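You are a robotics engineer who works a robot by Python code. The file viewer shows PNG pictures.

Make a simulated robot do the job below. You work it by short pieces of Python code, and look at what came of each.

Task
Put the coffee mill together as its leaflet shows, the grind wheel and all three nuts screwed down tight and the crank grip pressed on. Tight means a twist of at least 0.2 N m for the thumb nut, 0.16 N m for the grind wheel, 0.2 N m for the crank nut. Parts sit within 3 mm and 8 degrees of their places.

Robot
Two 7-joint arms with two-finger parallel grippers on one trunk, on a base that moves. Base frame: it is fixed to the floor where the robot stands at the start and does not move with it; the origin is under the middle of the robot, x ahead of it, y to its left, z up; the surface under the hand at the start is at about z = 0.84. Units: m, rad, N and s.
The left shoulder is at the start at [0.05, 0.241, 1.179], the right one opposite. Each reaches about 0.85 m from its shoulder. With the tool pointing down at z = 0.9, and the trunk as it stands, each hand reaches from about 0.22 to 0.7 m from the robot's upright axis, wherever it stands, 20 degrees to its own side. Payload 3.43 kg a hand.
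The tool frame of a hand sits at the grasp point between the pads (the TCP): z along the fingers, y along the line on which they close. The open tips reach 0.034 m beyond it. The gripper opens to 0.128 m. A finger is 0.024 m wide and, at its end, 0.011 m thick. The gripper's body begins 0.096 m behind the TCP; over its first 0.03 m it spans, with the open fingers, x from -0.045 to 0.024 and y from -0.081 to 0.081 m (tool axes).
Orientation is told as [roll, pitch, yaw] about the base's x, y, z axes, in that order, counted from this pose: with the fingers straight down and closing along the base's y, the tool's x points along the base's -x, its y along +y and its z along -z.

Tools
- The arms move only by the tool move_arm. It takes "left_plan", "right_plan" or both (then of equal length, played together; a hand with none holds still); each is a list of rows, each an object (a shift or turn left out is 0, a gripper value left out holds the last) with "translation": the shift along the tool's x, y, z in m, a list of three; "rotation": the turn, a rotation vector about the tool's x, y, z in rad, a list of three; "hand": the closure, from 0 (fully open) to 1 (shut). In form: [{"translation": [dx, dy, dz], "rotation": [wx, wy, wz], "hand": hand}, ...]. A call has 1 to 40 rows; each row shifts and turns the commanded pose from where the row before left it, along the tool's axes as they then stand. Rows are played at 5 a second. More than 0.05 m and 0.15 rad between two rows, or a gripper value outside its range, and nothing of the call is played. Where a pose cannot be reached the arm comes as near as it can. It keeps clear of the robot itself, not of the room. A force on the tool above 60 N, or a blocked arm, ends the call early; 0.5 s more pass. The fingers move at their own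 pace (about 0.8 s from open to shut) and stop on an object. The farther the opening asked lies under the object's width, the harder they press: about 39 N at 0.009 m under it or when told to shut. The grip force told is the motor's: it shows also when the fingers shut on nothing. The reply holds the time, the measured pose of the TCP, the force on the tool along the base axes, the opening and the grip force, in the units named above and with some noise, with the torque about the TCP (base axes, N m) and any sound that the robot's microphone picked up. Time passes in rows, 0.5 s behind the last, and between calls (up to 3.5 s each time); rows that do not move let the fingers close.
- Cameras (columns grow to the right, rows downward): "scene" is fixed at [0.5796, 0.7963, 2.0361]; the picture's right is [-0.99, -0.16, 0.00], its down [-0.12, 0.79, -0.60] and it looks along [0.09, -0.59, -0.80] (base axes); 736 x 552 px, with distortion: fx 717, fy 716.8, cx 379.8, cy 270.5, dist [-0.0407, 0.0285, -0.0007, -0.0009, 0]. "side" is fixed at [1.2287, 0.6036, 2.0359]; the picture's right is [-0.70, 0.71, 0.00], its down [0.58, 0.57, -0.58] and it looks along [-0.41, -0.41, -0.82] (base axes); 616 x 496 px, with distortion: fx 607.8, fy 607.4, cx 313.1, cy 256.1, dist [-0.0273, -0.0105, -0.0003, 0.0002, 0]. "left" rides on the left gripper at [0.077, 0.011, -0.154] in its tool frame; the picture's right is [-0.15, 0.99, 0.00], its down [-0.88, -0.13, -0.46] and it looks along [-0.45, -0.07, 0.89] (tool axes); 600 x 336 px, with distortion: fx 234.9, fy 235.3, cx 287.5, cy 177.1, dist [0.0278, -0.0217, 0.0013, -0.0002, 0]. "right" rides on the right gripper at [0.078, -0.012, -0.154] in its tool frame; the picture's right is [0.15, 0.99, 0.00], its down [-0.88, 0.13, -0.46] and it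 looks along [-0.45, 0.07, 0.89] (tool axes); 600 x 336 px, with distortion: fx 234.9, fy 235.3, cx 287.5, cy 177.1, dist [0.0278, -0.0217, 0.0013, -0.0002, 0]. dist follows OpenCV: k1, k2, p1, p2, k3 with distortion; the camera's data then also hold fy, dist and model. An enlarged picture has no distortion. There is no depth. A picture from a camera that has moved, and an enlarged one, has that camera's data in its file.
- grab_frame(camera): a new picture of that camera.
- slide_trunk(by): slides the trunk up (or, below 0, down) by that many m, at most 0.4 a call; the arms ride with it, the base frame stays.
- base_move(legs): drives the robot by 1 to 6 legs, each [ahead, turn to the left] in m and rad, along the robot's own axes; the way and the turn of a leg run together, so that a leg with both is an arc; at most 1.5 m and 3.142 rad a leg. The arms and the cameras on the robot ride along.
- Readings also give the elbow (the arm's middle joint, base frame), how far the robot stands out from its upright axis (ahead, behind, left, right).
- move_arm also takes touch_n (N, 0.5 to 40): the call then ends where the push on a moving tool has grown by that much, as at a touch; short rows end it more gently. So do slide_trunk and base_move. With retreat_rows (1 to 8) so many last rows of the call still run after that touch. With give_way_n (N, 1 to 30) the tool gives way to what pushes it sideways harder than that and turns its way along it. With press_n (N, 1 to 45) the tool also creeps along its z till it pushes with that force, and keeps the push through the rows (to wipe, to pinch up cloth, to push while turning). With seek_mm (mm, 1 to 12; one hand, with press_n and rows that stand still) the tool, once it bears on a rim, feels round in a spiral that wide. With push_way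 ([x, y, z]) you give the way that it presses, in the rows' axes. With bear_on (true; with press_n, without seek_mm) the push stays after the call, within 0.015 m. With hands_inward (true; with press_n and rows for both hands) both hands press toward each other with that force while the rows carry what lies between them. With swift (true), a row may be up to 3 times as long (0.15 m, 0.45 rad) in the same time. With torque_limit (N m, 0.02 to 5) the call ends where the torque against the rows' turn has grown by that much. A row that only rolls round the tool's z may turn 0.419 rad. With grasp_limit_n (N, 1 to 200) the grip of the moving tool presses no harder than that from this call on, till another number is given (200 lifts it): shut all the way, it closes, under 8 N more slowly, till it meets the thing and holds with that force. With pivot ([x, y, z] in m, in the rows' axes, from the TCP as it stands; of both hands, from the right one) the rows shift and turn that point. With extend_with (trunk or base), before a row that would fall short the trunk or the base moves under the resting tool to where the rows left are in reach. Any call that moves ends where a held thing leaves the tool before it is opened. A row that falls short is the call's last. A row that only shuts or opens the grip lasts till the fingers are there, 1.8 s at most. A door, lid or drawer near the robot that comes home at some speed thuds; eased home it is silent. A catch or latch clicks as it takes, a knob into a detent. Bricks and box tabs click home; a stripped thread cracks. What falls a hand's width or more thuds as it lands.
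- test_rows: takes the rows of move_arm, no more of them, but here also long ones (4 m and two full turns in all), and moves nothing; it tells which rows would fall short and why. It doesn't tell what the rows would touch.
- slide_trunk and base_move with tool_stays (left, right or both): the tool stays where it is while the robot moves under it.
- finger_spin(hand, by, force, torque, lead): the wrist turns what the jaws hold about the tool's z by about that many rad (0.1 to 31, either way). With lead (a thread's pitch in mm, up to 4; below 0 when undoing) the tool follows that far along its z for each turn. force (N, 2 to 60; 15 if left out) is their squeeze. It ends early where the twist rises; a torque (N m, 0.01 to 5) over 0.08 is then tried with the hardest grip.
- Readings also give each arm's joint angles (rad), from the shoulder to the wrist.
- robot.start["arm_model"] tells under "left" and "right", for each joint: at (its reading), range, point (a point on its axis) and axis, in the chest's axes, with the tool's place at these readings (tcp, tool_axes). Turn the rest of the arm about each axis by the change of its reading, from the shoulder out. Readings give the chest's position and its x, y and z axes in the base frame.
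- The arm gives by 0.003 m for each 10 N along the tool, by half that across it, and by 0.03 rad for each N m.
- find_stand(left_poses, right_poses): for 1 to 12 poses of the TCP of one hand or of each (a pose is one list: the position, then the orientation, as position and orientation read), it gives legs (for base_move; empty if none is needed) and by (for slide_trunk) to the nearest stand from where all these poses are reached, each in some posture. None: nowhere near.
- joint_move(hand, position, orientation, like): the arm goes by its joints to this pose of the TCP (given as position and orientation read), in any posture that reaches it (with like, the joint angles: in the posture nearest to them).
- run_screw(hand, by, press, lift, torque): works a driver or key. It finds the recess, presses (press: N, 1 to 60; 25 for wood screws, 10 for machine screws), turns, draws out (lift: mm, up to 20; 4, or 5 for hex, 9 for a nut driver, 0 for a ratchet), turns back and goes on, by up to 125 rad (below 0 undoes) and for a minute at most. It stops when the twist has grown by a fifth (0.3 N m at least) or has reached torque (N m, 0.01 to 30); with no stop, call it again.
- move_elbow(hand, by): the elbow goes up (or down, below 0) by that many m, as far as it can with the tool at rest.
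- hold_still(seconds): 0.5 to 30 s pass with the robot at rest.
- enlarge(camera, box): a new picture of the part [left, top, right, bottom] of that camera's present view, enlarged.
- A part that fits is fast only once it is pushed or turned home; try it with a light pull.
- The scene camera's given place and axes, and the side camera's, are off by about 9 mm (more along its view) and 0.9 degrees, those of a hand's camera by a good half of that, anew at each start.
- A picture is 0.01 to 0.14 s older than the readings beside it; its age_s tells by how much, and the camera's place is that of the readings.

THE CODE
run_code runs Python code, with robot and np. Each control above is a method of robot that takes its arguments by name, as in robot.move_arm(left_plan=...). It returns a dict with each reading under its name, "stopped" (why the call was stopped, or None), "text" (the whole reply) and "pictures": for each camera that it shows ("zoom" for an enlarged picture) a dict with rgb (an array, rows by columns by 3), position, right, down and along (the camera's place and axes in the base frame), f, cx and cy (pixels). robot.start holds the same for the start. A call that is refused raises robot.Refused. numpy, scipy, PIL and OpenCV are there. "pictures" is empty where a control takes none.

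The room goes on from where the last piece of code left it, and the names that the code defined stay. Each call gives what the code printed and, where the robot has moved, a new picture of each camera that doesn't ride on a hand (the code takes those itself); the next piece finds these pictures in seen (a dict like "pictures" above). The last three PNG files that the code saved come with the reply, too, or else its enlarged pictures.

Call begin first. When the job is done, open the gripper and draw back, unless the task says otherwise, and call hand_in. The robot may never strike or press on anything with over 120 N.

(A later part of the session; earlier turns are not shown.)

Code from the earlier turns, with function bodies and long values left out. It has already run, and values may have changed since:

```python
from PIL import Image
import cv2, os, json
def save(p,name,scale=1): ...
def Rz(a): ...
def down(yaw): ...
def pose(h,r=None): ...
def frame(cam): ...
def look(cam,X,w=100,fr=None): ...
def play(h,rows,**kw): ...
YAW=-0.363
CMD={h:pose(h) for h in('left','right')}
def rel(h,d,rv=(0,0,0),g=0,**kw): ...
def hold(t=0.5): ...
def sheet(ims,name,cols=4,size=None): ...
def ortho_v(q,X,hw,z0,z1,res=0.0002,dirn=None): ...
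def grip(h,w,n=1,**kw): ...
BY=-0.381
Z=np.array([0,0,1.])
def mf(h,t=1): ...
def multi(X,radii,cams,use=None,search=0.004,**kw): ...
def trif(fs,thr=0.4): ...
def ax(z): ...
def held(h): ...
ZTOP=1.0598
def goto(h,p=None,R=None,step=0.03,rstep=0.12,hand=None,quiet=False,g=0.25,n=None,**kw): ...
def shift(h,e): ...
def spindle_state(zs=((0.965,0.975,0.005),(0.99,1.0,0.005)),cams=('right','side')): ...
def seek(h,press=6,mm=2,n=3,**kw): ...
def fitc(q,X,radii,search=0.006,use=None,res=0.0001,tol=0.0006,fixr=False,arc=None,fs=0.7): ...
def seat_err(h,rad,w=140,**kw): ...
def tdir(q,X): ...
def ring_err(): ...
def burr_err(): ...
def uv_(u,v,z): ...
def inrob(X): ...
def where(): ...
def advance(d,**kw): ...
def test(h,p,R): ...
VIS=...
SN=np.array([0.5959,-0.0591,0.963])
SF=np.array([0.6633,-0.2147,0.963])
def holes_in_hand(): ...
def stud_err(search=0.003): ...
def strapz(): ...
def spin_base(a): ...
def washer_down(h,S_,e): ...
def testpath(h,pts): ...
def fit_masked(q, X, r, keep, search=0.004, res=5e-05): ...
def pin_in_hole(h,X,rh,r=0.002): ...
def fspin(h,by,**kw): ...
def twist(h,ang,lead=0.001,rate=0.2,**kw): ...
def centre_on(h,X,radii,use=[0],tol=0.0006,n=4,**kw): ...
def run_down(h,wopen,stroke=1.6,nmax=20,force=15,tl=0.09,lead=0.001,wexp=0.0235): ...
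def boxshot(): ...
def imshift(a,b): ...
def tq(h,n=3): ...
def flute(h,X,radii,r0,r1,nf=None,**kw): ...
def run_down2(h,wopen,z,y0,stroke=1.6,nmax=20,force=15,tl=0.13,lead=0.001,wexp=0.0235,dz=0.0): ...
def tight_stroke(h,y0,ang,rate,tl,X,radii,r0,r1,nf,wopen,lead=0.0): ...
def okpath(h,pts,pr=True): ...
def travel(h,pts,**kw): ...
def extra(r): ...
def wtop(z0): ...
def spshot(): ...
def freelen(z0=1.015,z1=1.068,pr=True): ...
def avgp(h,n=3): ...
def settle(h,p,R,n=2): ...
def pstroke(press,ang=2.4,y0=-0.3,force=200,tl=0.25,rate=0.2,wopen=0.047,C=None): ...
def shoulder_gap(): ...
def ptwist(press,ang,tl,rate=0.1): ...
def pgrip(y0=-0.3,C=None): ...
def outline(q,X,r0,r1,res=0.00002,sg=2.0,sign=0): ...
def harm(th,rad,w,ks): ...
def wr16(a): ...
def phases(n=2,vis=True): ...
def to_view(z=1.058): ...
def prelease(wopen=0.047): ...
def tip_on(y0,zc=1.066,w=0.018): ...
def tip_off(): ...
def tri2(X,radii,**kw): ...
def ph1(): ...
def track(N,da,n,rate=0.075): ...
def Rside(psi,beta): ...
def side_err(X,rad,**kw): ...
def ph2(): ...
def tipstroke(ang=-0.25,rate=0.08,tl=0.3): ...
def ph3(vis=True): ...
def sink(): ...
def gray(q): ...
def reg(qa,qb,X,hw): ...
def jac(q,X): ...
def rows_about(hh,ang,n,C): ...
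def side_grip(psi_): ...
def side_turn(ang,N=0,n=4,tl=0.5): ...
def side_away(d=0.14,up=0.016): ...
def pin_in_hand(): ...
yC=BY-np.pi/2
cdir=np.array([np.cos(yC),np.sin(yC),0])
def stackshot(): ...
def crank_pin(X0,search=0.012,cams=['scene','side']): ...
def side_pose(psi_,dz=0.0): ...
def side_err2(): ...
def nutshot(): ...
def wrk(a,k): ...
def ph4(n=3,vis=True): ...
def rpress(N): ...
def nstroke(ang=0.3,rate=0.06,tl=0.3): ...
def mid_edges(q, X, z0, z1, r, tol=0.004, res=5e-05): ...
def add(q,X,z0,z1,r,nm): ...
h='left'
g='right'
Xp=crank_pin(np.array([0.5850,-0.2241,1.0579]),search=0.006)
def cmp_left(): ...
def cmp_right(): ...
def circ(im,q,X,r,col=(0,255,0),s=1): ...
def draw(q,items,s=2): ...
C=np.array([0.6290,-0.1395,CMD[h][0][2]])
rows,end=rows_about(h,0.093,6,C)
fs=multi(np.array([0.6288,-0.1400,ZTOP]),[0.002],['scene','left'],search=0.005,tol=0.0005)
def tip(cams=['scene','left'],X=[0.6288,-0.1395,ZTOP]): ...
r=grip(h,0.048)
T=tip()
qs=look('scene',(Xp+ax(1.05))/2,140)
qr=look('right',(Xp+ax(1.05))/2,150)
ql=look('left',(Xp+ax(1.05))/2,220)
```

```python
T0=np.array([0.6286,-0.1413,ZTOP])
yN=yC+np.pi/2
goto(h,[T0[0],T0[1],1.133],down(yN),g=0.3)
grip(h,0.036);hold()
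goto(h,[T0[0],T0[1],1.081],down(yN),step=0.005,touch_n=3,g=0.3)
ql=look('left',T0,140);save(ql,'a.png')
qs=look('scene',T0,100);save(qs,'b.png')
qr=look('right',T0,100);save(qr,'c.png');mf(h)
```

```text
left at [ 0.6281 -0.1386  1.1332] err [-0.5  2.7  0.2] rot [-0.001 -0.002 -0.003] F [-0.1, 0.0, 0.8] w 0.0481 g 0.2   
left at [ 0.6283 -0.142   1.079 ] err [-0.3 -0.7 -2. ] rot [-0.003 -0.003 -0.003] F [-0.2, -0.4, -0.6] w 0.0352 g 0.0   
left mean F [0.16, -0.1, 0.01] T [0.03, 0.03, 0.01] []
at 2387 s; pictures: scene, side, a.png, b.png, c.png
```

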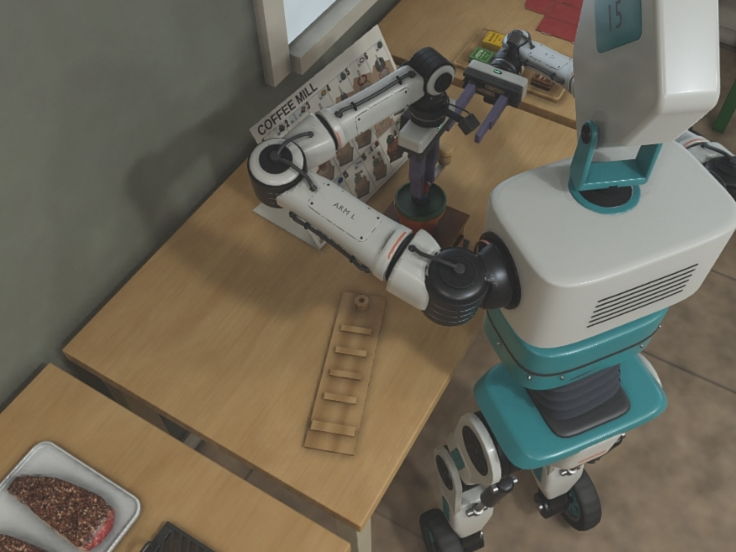

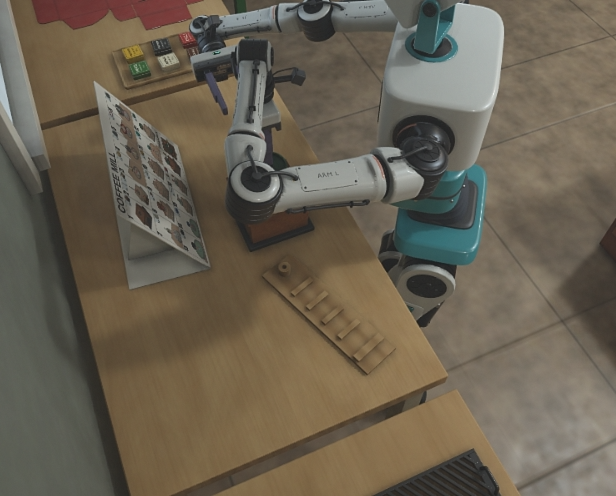

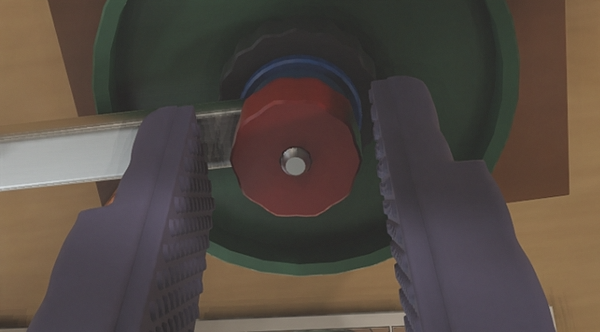

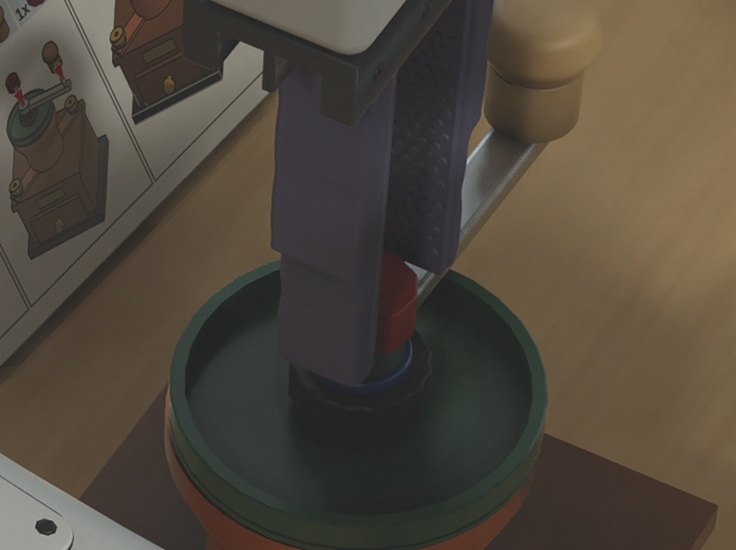

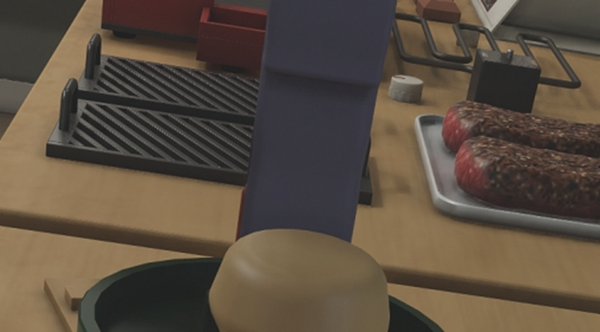

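```python
BOXA=np.array([0.6297,-0.1373,ZTOP])
def tipL(n=2):
    out=[]
    for i in range(n):
        if i: hold()
        q=look('left',BOXA,90);f=fitc(q,BOXA,[0.002],search=0.008,tol=0.0005);out.append(f['X'])
    X=np.mean(out,0);d=(X-BOXA)*1000
    print('   tip: toward crank %.1f, across %.1f'%(d@cdir,d@np.cross(Z,cdir)),'good',round(f['good'],2));return X,q
X,q0=tipL()
rel(h,-0.003*cdir,quiet=True)
for i in range(9):
    rel(h,-0.0013*cdir,quiet=True);F=mf(h);X,q1=tipL()
    if np.linalg.norm(F[:2])>2.3: break
sheet([q0['rgb'],q1['rgb']],'a.png',cols=1)
```

```text
tip: toward crank 4.9, across 0.3 good 0.86
left mean F [0.08, -0.26, 0.1] T [0.02, -0.02, 0.0] []
   tip: toward crank 3.9, across -0.4 good 0.91
left mean F [0.25, 0.38, 0.09] T [0.02, 0.02, 0.01] []
   tip: toward crank 2.7, across 0.7 good 0.9
left mean F [0.22, -0.17, -0.04] T [-0.03, -0.02, 0.02] []
   tip: toward crank 3.9, across 1.1 good 0.9
left mean F [-0.24, -0.2, -0.08] T [-0.02, -0.02, -0.04] []
   tip: toward crank 2.9, across 0.5 good 0.89
left mean F [0.0, -0.32, -0.24] T [-0.05, -0.01, -0.01] []
   tip: toward crank 1.5, across 1.4 good 0.88
left mean F [-0.42, -0.73, 0.07] T [-0.04, 0.05, 0.02] []
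   tip: toward crank -1.3, across 0.1 good 0.87
left mean F [-0.75, -2.21, -0.16] T [-0.09, 0.03, -0.02] []
   tip: toward crank -2.6, across -0.0 good 0.89
at 2402 s; pictures: scene, side, a.png
```

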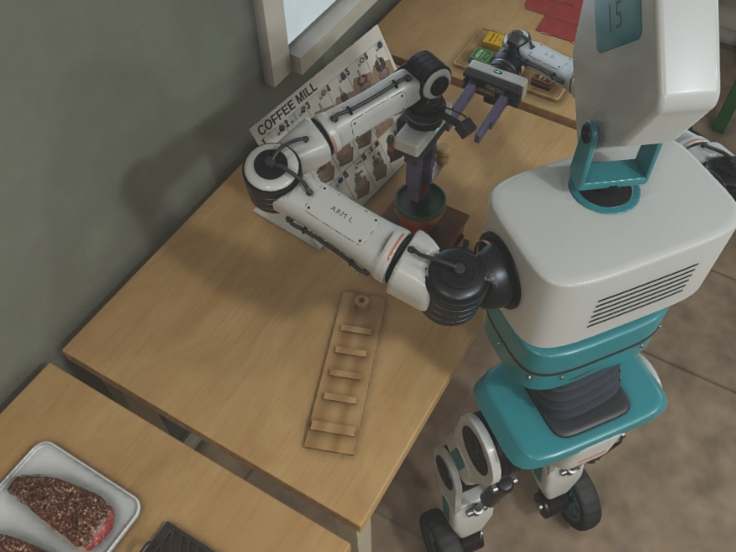

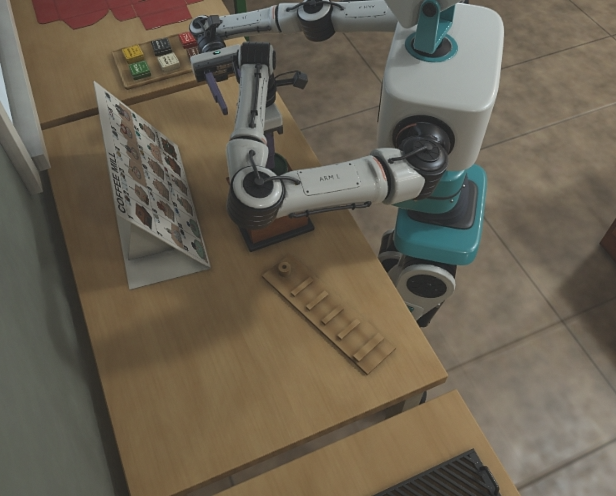

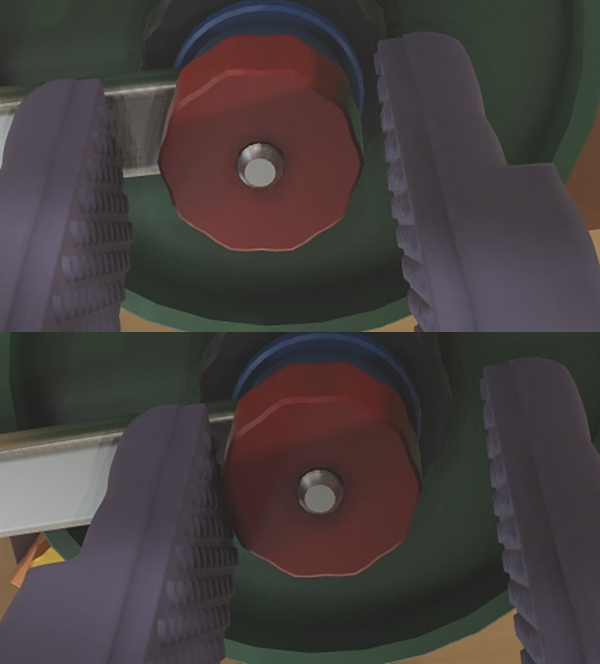

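```python
for i in range(5):
    rel(h,0.002*cdir,quiet=True,step=0.0004);F=mf(h);X,q1=tipL()
goto(h,CMD[h][0]+np.array([0,0,0.055]),step=0.01,g=0);hold(2)
T=tip()
qs=look('scene',(Xp+ax(1.05))/2,140);save(qs,'b.png')
ql=look('left',(Xp+ax(1.05))/2,260);save(ql,'a.png')
```

```text
left mean F [0.09, -0.2, 0.01] T [-0.02, 0.0, 0.01] []
   tip: toward crank -0.2, across 1.6 good 0.89
left mean F [-0.32, -0.3, -0.2] T [-0.01, 0.05, 0.0] []
   tip: toward crank 2.6, across 0.8 good 0.88
left mean F [0.07, 0.15, -0.09] T [0.02, 0.05, -0.01] []
   tip: toward crank 2.9, across 1.0 good 0.91
left mean F [-0.1, -0.04, 0.23] T [0.02, 0.04, 0.01] []
   tip: toward crank 2.8, across 1.5 good 0.89
left mean F [-0.19, -0.19, -0.42] T [-0.01, -0.03, 0.0] []
   tip: toward crank 2.6, across 1.2 good 0.89
left at [ 0.6281 -0.1393  1.136 ] err [-1.2  0.3  0.6] rot [ 0.001 -0.002 -0.005] F [-0.2, -0.7, 0.2] w 0.0353 g 0.0   
  scene [ 0.6292 -0.1404  1.0598] [2.02] 1.0
  left [ 0.6291 -0.1409  1.0598] [1.99] 0.88
  tri [ 0.6293 -0.141   1.0592] [0.03 0.03]
   off box axis mm [-0.4 -3.7]
at 2419 s; pictures: scene, side, b.png, a.png
```

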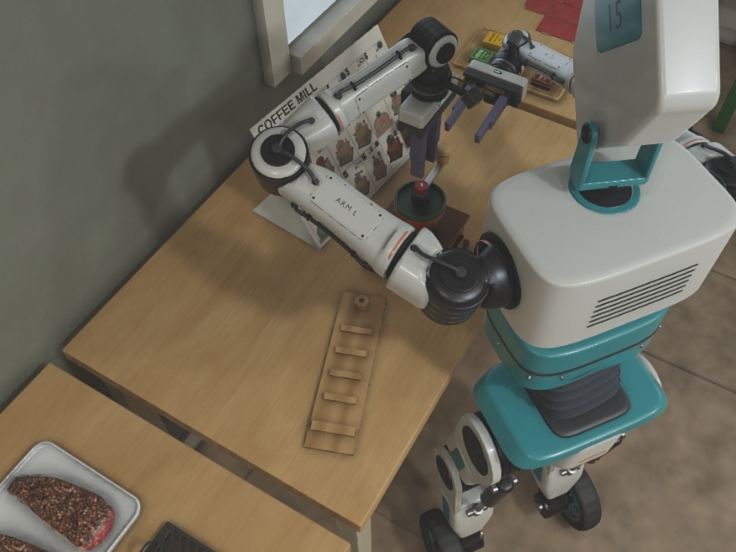

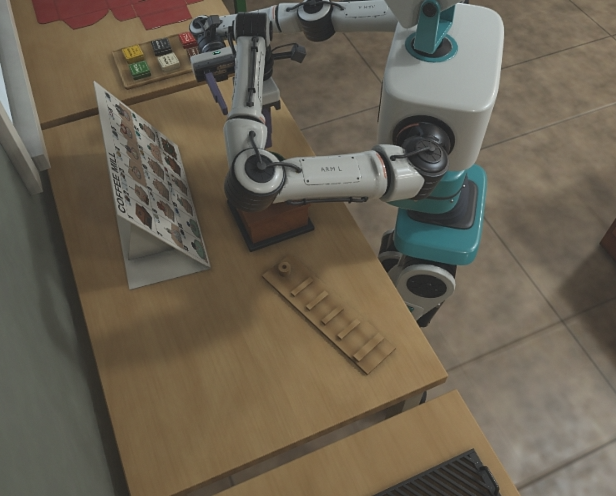

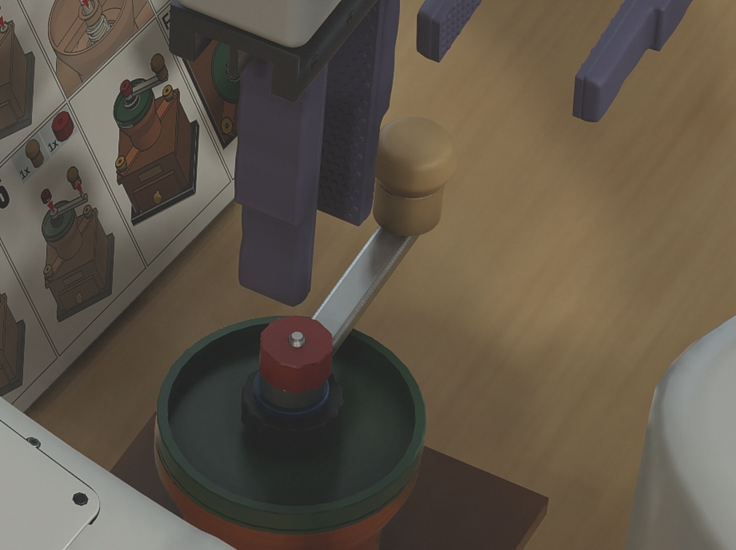

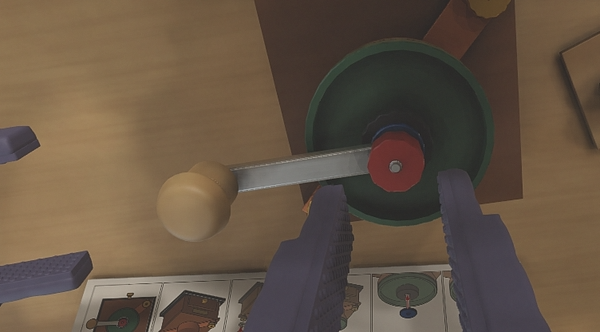

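```python
ok=travel(h,[(uv_(0.70,0.24,1.135),down(-0.45)),(uv_(0.74,0.38,1.08),down(-0.45))])
hold(1)
VIS.clear()
T=tri2(np.array([0.6292,-0.1404,ZTOP]),[0.002],search=0.004,tol=0.0005);print('tip',T,(T-BOXA)*1000)
qs=look('scene',ax(0.97),230);qd=look('side',ax(0.97),210);save(qs,'a.png');save(qd,'b.png')
qr=look('right',ax(0.98),260);save(qr,'c.png')
```

```text
12 every row is in reach
left at [0.8251 0.0906 1.0789] err [-1.6 -1.9 -1.1] rot [-0.003 -0.002  0.001] F [0.1, -0.1, 0.0] w 0.0353 g 0.1   
  scene [ 0.6292 -0.1404  1.0598] [2.02] 1.0
  side [ 0.6291 -0.1402  1.0598] [2.] 0.39
  tri [ 0.6292 -0.1401  1.0601] [0.04 0.04]
tip [ 0.6292 -0.1401  1.0601] [-0.463  -2.7768  0.2736]
at 2424 s; pictures: scene, side, a.png, b.png, c.png
```

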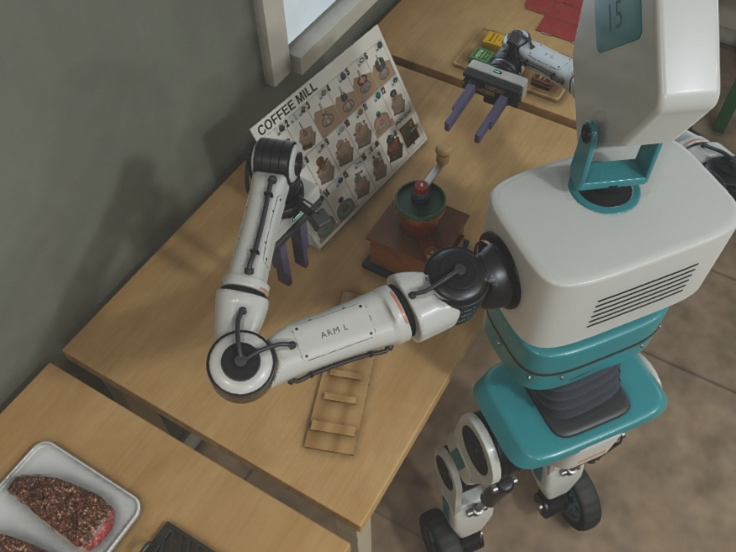

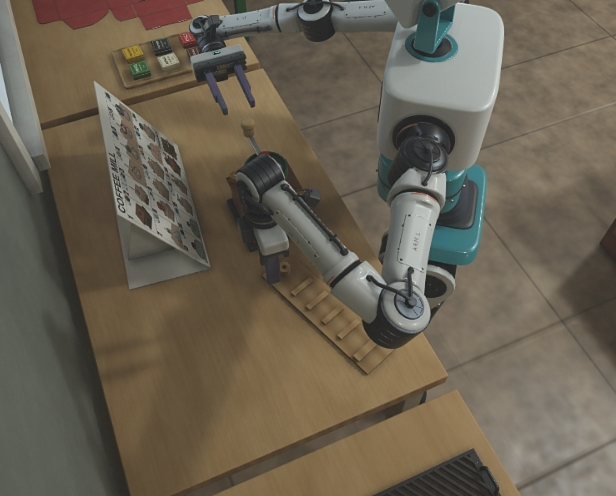

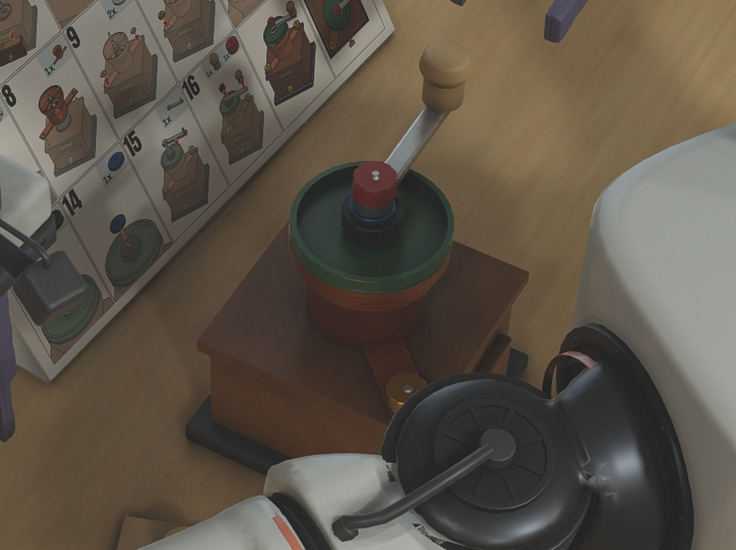

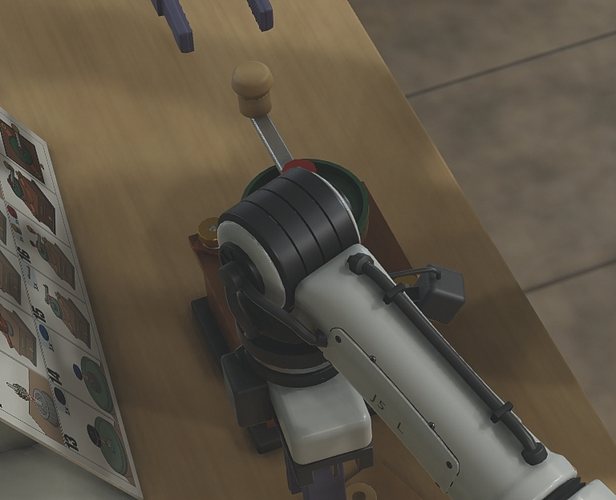

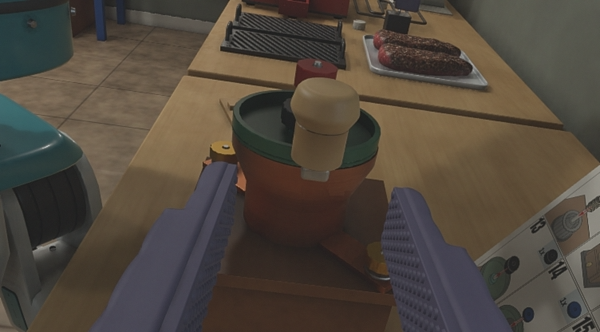

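```python
ok=travel(h,[(uv_(0.74,0.58,1.08),down(-0.2))])
hold(1)
Xk=np.array([T[0],T[1],0])+0.095*np.array([np.cos(yC+0.03),np.sin(yC+0.03),0])+np.array([0,0,1.05])
A=[];B=[]
for cam in ['scene','side','right']:
    q=look(cam,Xk,60 if cam!='right' else 120);m=mid_edges(q,Xk,1.045,1.052,0.013,tol=0.006);print(cam,m)
    A.append(m[2][:2]);B.append(m[0]);VIS.append(ortho_v(q,Xk,0.025,1.02,1.095,0.000125))
d=np.linalg.lstsq(np.array(A),np.array(B),rcond=None)[0];Xk[:2]+=d
v=Xk[:2]-T[:2];print('grip at',Xk,'angle',np.arctan2(v[1],v[0]),'wanted',yC,'r',np.hypot(*v))
sheet(VIS[-3:],'c.png',cols=3)
print(SN,SF)
for S in (SN,SF):
    try: print(tri2(np.array(S),[0.002],search=0.004,tol=0.0005))
    except Exception as e: print(e)
qd=look('side',ax(0.97),190);save(qd,'b.png')
```

```text
7 every row is in reach
left at [0.8961 0.2808 1.0809] err [-1.6  1.4  0.9] rot [-0.    -0.001 -0.001] F [0.2, -0.3, 0.1] w 0.0353 g 0.1   
scene (np.float64(0.0005499999999999602), np.float64(0.012899999999999995), array([-0.9998, -0.0211,  0.    ]), np.float64(0.0261481200570165))
side (np.float64(0.0005999999999999599), np.float64(0.012599999999999997), array([-0.7985,  0.602 ,  0.    ]), np.float64(0.013411853333660323))
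right (np.float64(-3.642919299551295e-17), np.float64(0.013249999999999993), array([ 0.8982, -0.4396,  0.    ]), np.float64(0.11533006864463066))
grip at [ 0.5961 -0.2293  1.05  ] angle -1.9259434520559975 wanted -1.9517963267948966 r 0.09518738052338206
[ 0.5959 -0.0591  0.963 ] [ 0.6633 -0.2147  0.963 ]
  scene [ 0.5961 -0.0594  0.963 ] [1.95] 0.62
  side [ 0.5963 -0.0592  0.963 ] [1.99] 0.83
  tri [ 0.5961 -0.0594  0.9628] [0.09 0.09]
[ 0.5961 -0.0594  0.9628]
  scene [ 0.6645 -0.2113  0.963 ] [2.03] 0.38
  side [ 0.6633 -0.2151  0.963 ] [1.95] 0.8
  tri [ 0.6643 -0.2131  0.9632] [1.5 1.5]
[ 0.6643 -0.2131  0.9632]
at 2427 s; pictures: scene, side, c.png, b.png
```

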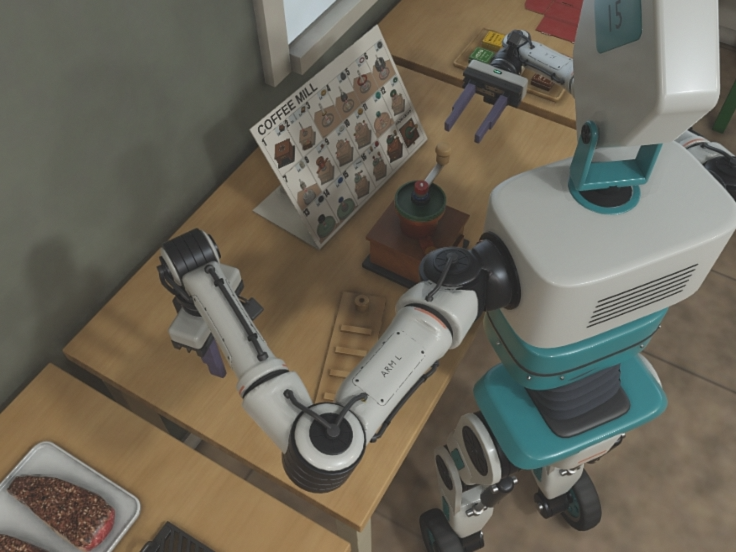

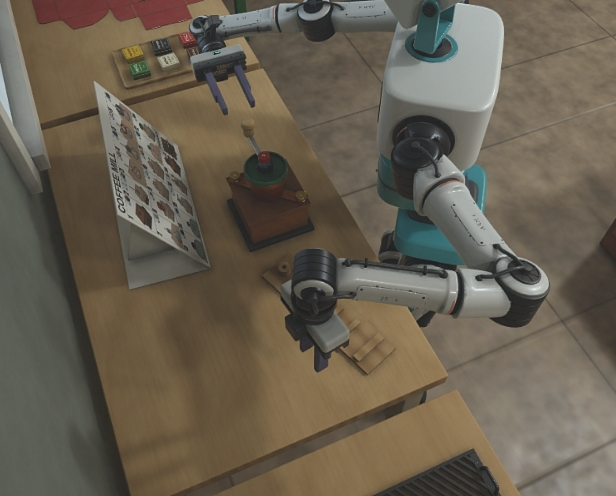

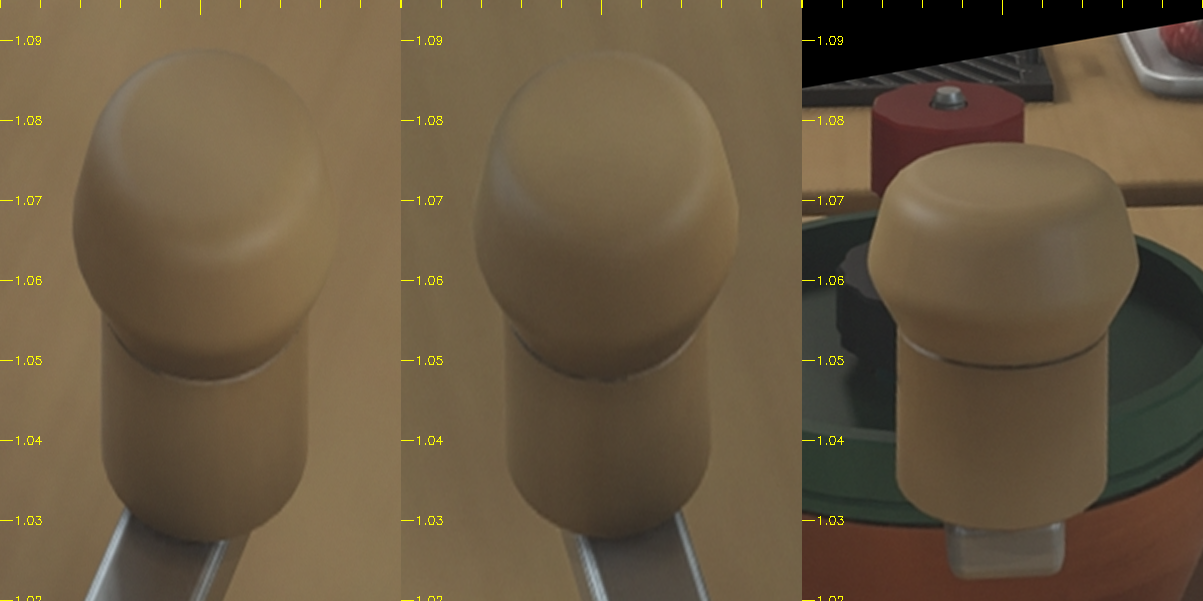

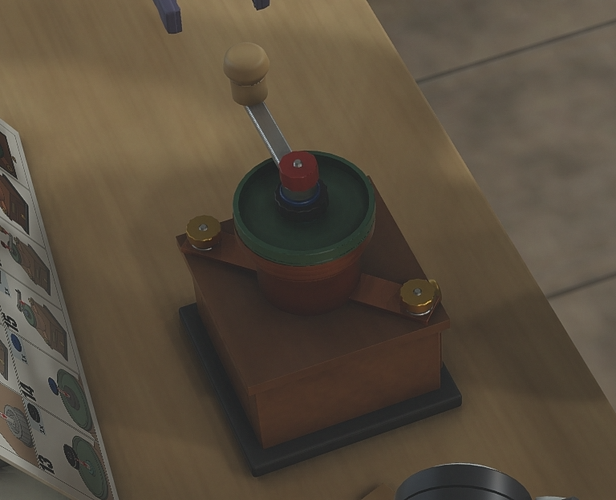

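```python
R1=Rside(1.19,0.14);R2=Rside(0.95,0.35)
ok=travel(g,[(uv_(0.60,-0.15,1.06),R1),(uv_(0.50,-0.13,1.0),R2)])
hold()
qr=frame('right');save(qr,'a.png',1.5)
q=look('right',uv_(0.565,0.095,0.885),200);save(q,'b.png',1.5)
```

```text
6 right hand would fall short: row 1 (row 1: joint 6 at its end (1 is at the shoulder); short by 0.009 m and 0.0 rad; another posture of the arm reaches the last pose; with extend_with the robot looks for a place from which the rows are in reach)
at 2428 s; pictures: scene, side, a.png, b.png
```

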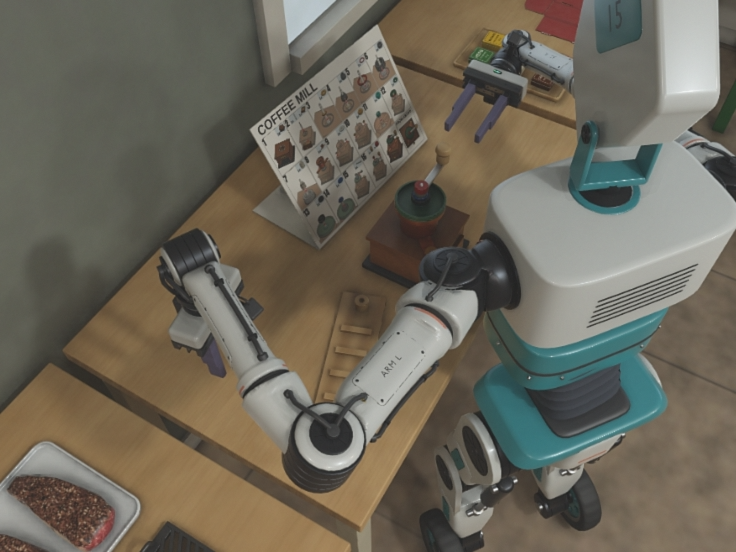

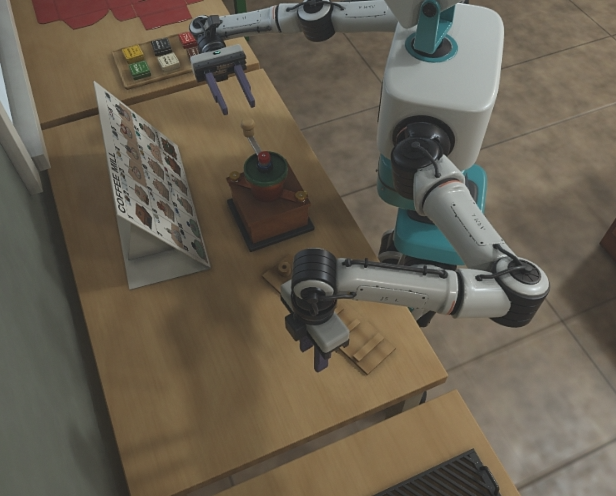

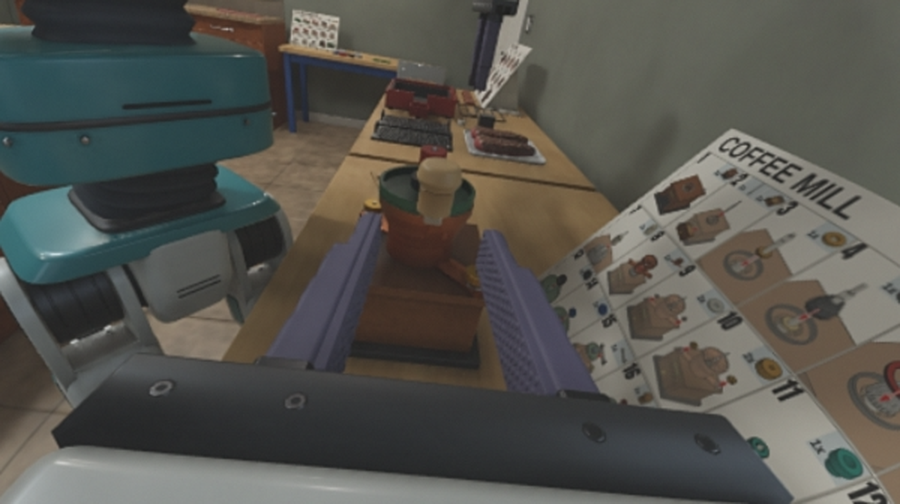

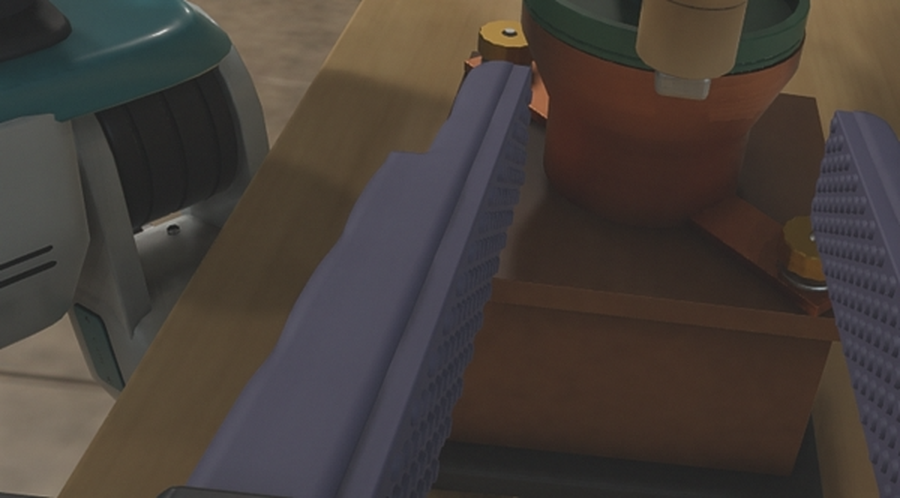

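```python
for pts in ([(uv_(0.61,-0.13,1.08),Rside(1.1,0.5)),(uv_(0.50,-0.13,1.04),Rside(0.85,0.6))],
            [(uv_(0.61,-0.12,1.08),Rside(1.0,0.5)),(uv_(0.50,-0.10,1.02),Rside(0.7,0.7))]):
    if okpath(g,pts):
        travel(g,pts);break
hold()
qr=frame('right');save(qr,'a.png',1.5)
q=look('right',uv_(0.565,0.095,0.885),180);save(q,'b.png',1.5)
```

```text
8 every row is in reach
8 every row is in reach
right at [ 0.4207 -0.3022  1.0414] err [-0.6 -3.1  1.4] rot [-0.002  0.003  0.   ] F [-0.4, 0.0, 0.5] w 0.0561 g 0.1
at 2432 s; pictures: scene, side, a.png, b.png
```

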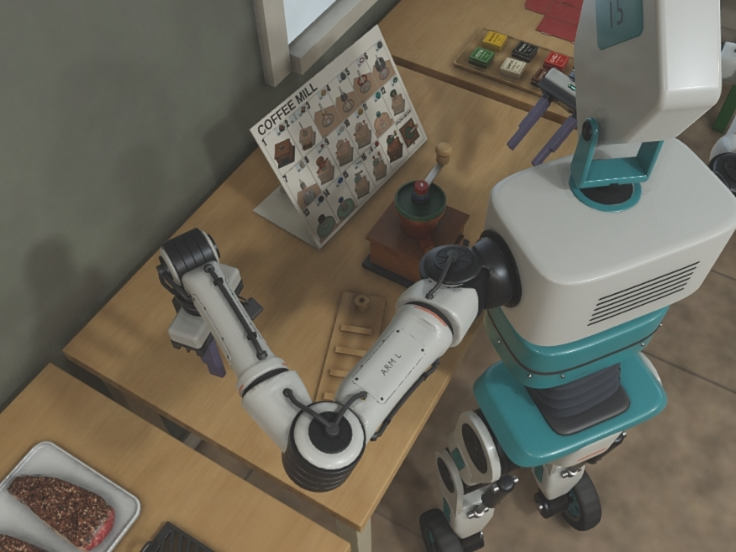

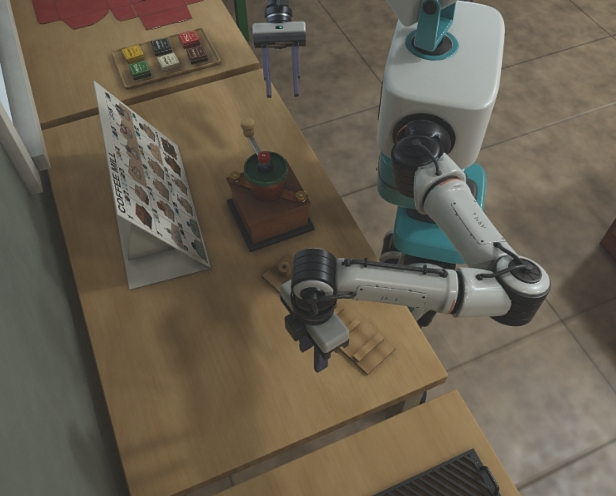

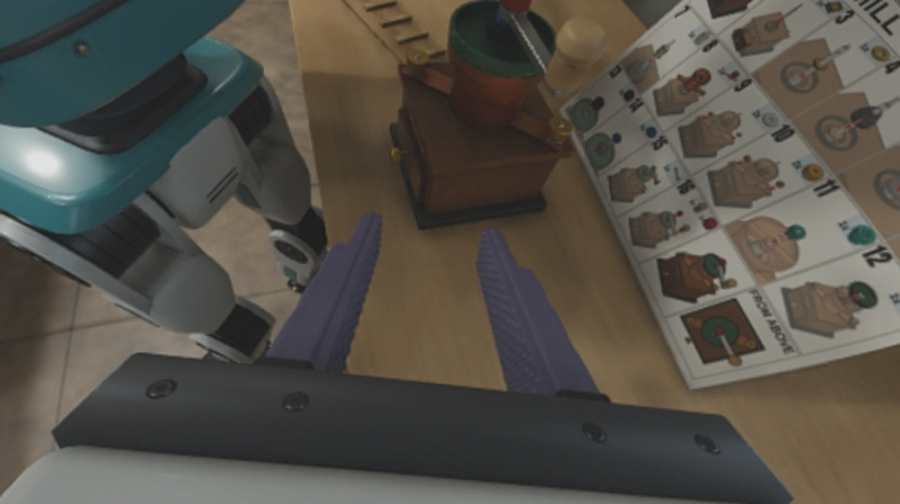

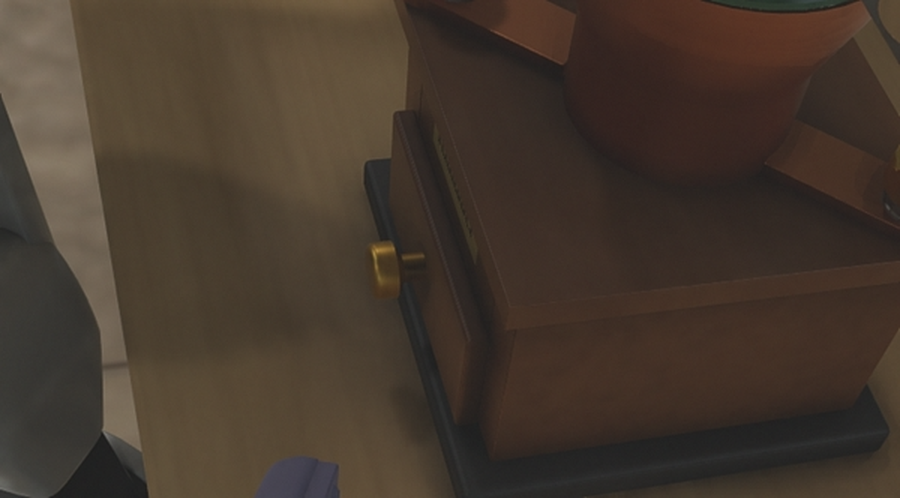

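```python
a=robot.enlarge(camera='right',box=[245,95,325,155])['pictures']['zoom']
a=np.clip(np.asarray(a['rgb']).astype(float)*1.9,0,255)
b=look('scene',ax(1.03),60);c=look('side',ax(1.03),60)
sheet([a],'a.png');sheet([np.clip(b['rgb']*1.5,0,255),np.clip(c['rgb']*1.5,0,255)],'b.png',cols=2)
sheet([robot.start['pictures']['scene']['rgb'],frame('scene')['rgb']],'c.png',cols=2)
```

```text
at 2432 s; pictures: a.png, b.png, c.png
```

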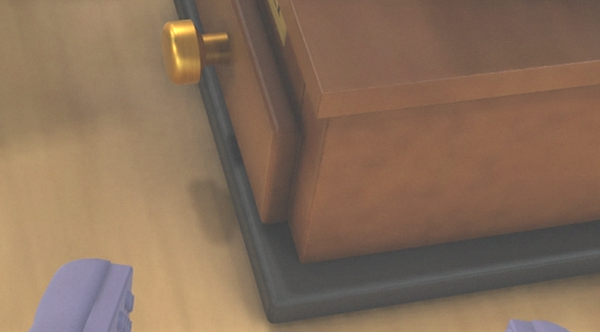

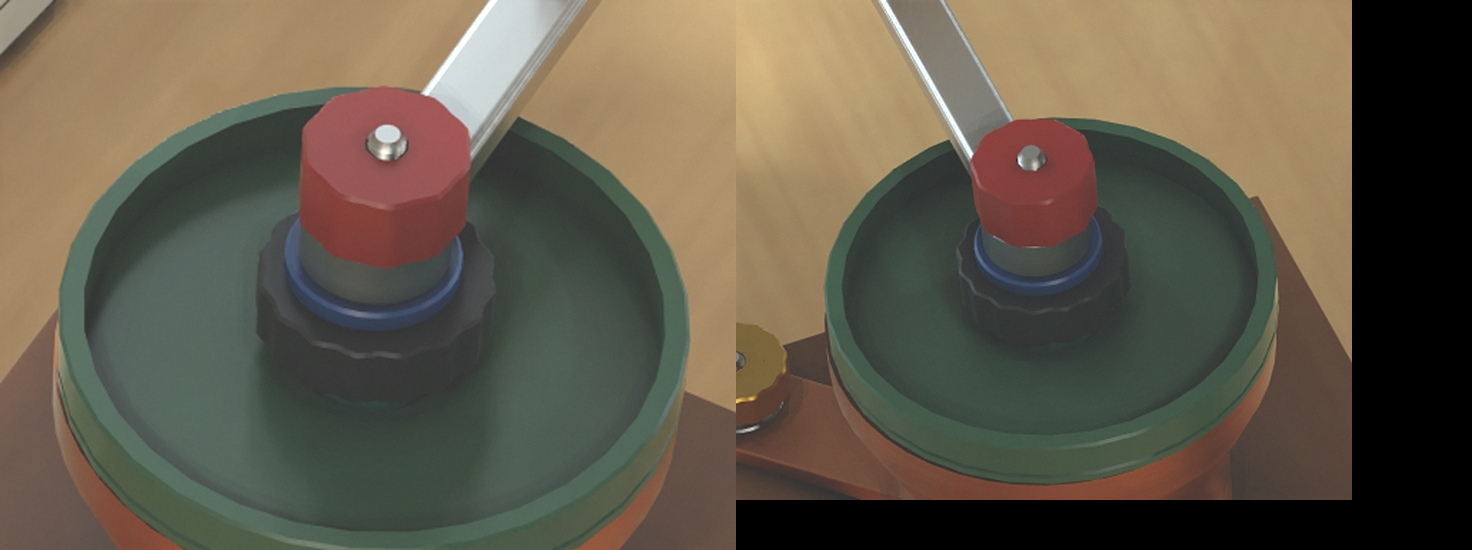

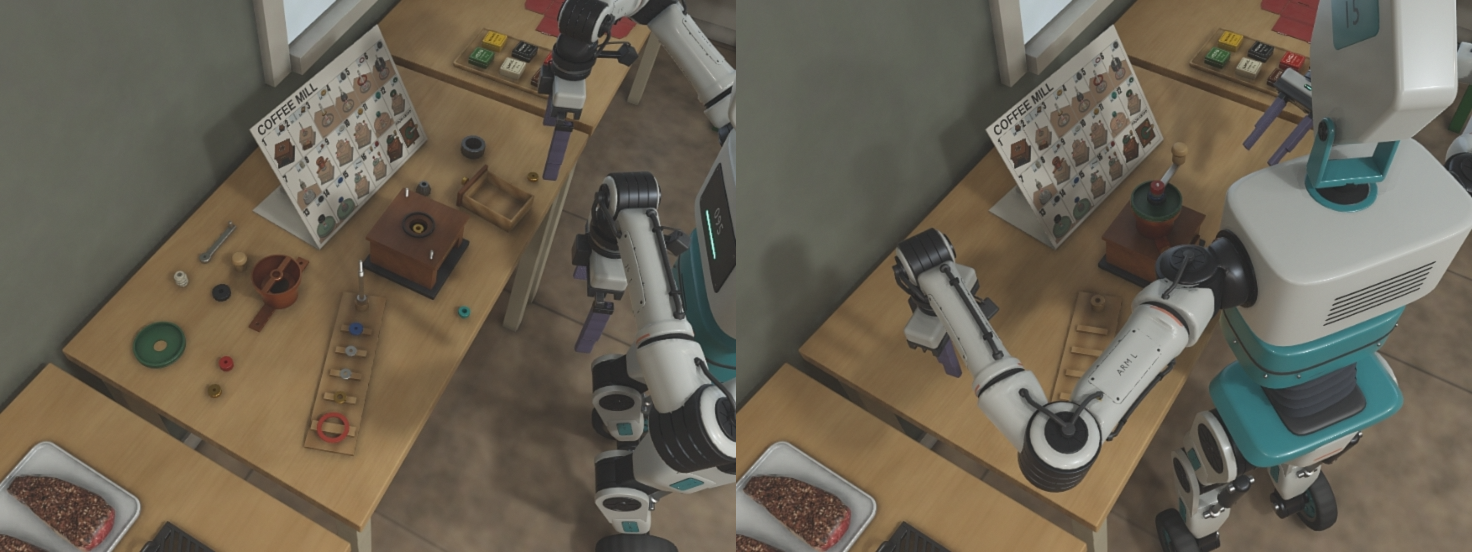

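```python
Rv=Rside(YAW+np.pi/2,0.75)
camp=uv_(0.566,-0.15,1.10)
p=camp-Rv@np.array([0.078,-0.012,-0.154]);print(p,Rz(-YAW)@p,Rz(-YAW)@(p+0.034*Rv[:,2]))
if okpath(g,[(p,Rv)]):
    goto(g,p,Rv,step=0.015,touch_n=4);hold()
    save(frame('right'),'a.png',1.5)
    q=look('right',uv_(0.563,0.04,0.88),100);Image.fromarray(cv2.resize(np.clip(q['rgb']*1.9,0,255).astype(np.uint8),None,fx=1.8,fy=1.8,interpolation=cv2.INTER_CUBIC)).save('b.png')
```

```text
[ 0.5082 -0.2898  0.938 ] [ 0.578  -0.0905  0.938 ] [ 0.578  -0.0656  0.9148]
5 every row is in reach
right at [ 0.5072 -0.289   0.9388] err [-1.   0.8  0.8] rot [-0.    -0.001  0.006] F [-0.7, -0.4, -0.7] w 0.0561 g 0.1
at 2439 s; pictures: scene, side, a.png, b.png
```

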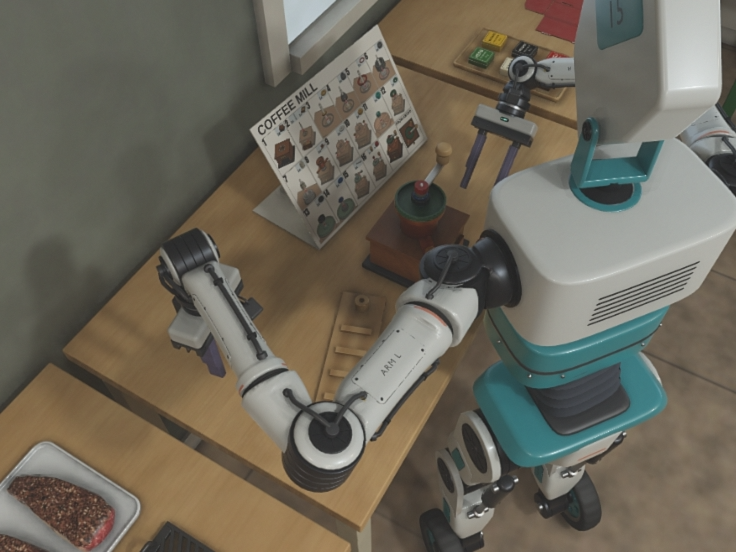

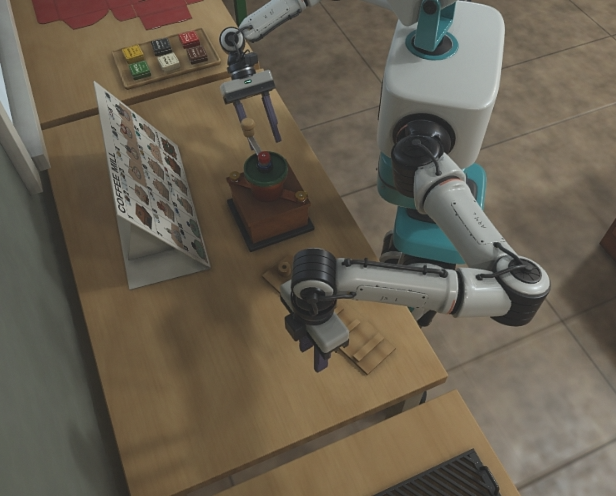

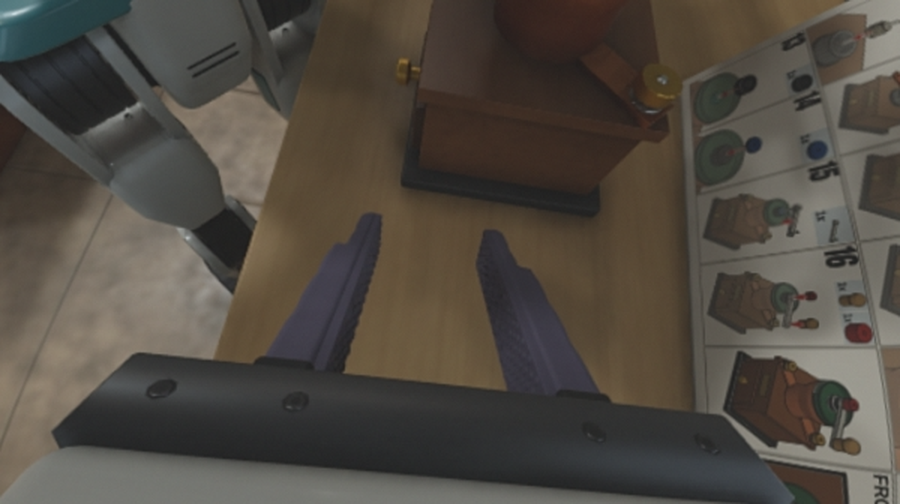

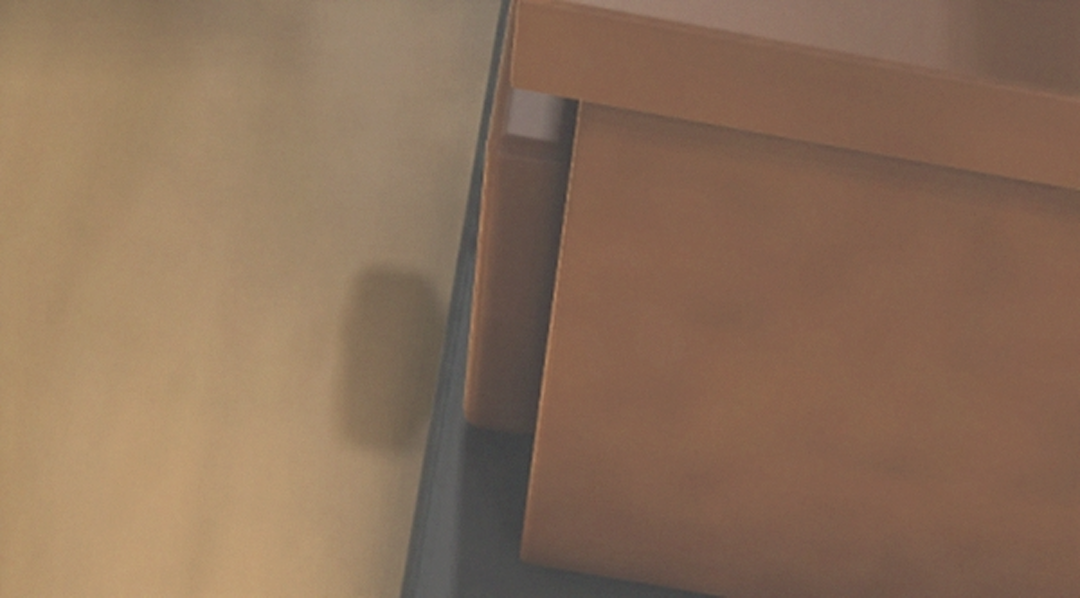

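```python
travel(g,[(uv_(0.55,-0.13,1.0),Rside(1.1,0.75)),(uv_(0.48,-0.16,1.10),Rside(0.85,0.8))])
grip(g,0.12);grip(h,0.12)
r=hold(5);print(extra(r),r['left_contact_force'],r['right_contact_force'],r['left_width'],r['right_width'],pose(h)[0],pose(g)[0])
T=tri2(np.array([0.6292,-0.1404,ZTOP]),[0.002],search=0.004,tol=0.0005);print('tip',T,(T-BOXA)*1000)
qs=look('scene',ax(0.98),200);qd=look('side',ax(0.97),190);save(qs,'a.png');save(qd,'b.png')
```

```text
8 every row is in reach
right at [ 0.3912 -0.3197  1.1011] err [-0.7  0.3  1.1] rot [-0.005  0.    -0.002] F [-0.4, -0.5, 0.3] w 0.0561 g 0.0   
[] [0.5, 1.1, 0.1] [0.5, -0.3, 0.0] 0.1203 0.1208 [0.8956 0.2807 1.0808] [ 0.3912 -0.3197  1.1011]
  scene [ 0.6293 -0.1404  1.0598] [2.02] 1.0
  side [ 0.6291 -0.1402  1.0598] [2.] 0.72
  tri [ 0.6292 -0.1401  1.06  ] [0.05 0.05]
tip [ 0.6292 -0.1401  1.06  ] [-0.454  -2.7829  0.2469]
at 2450 s; pictures: scene, side, a.png, b.png
```

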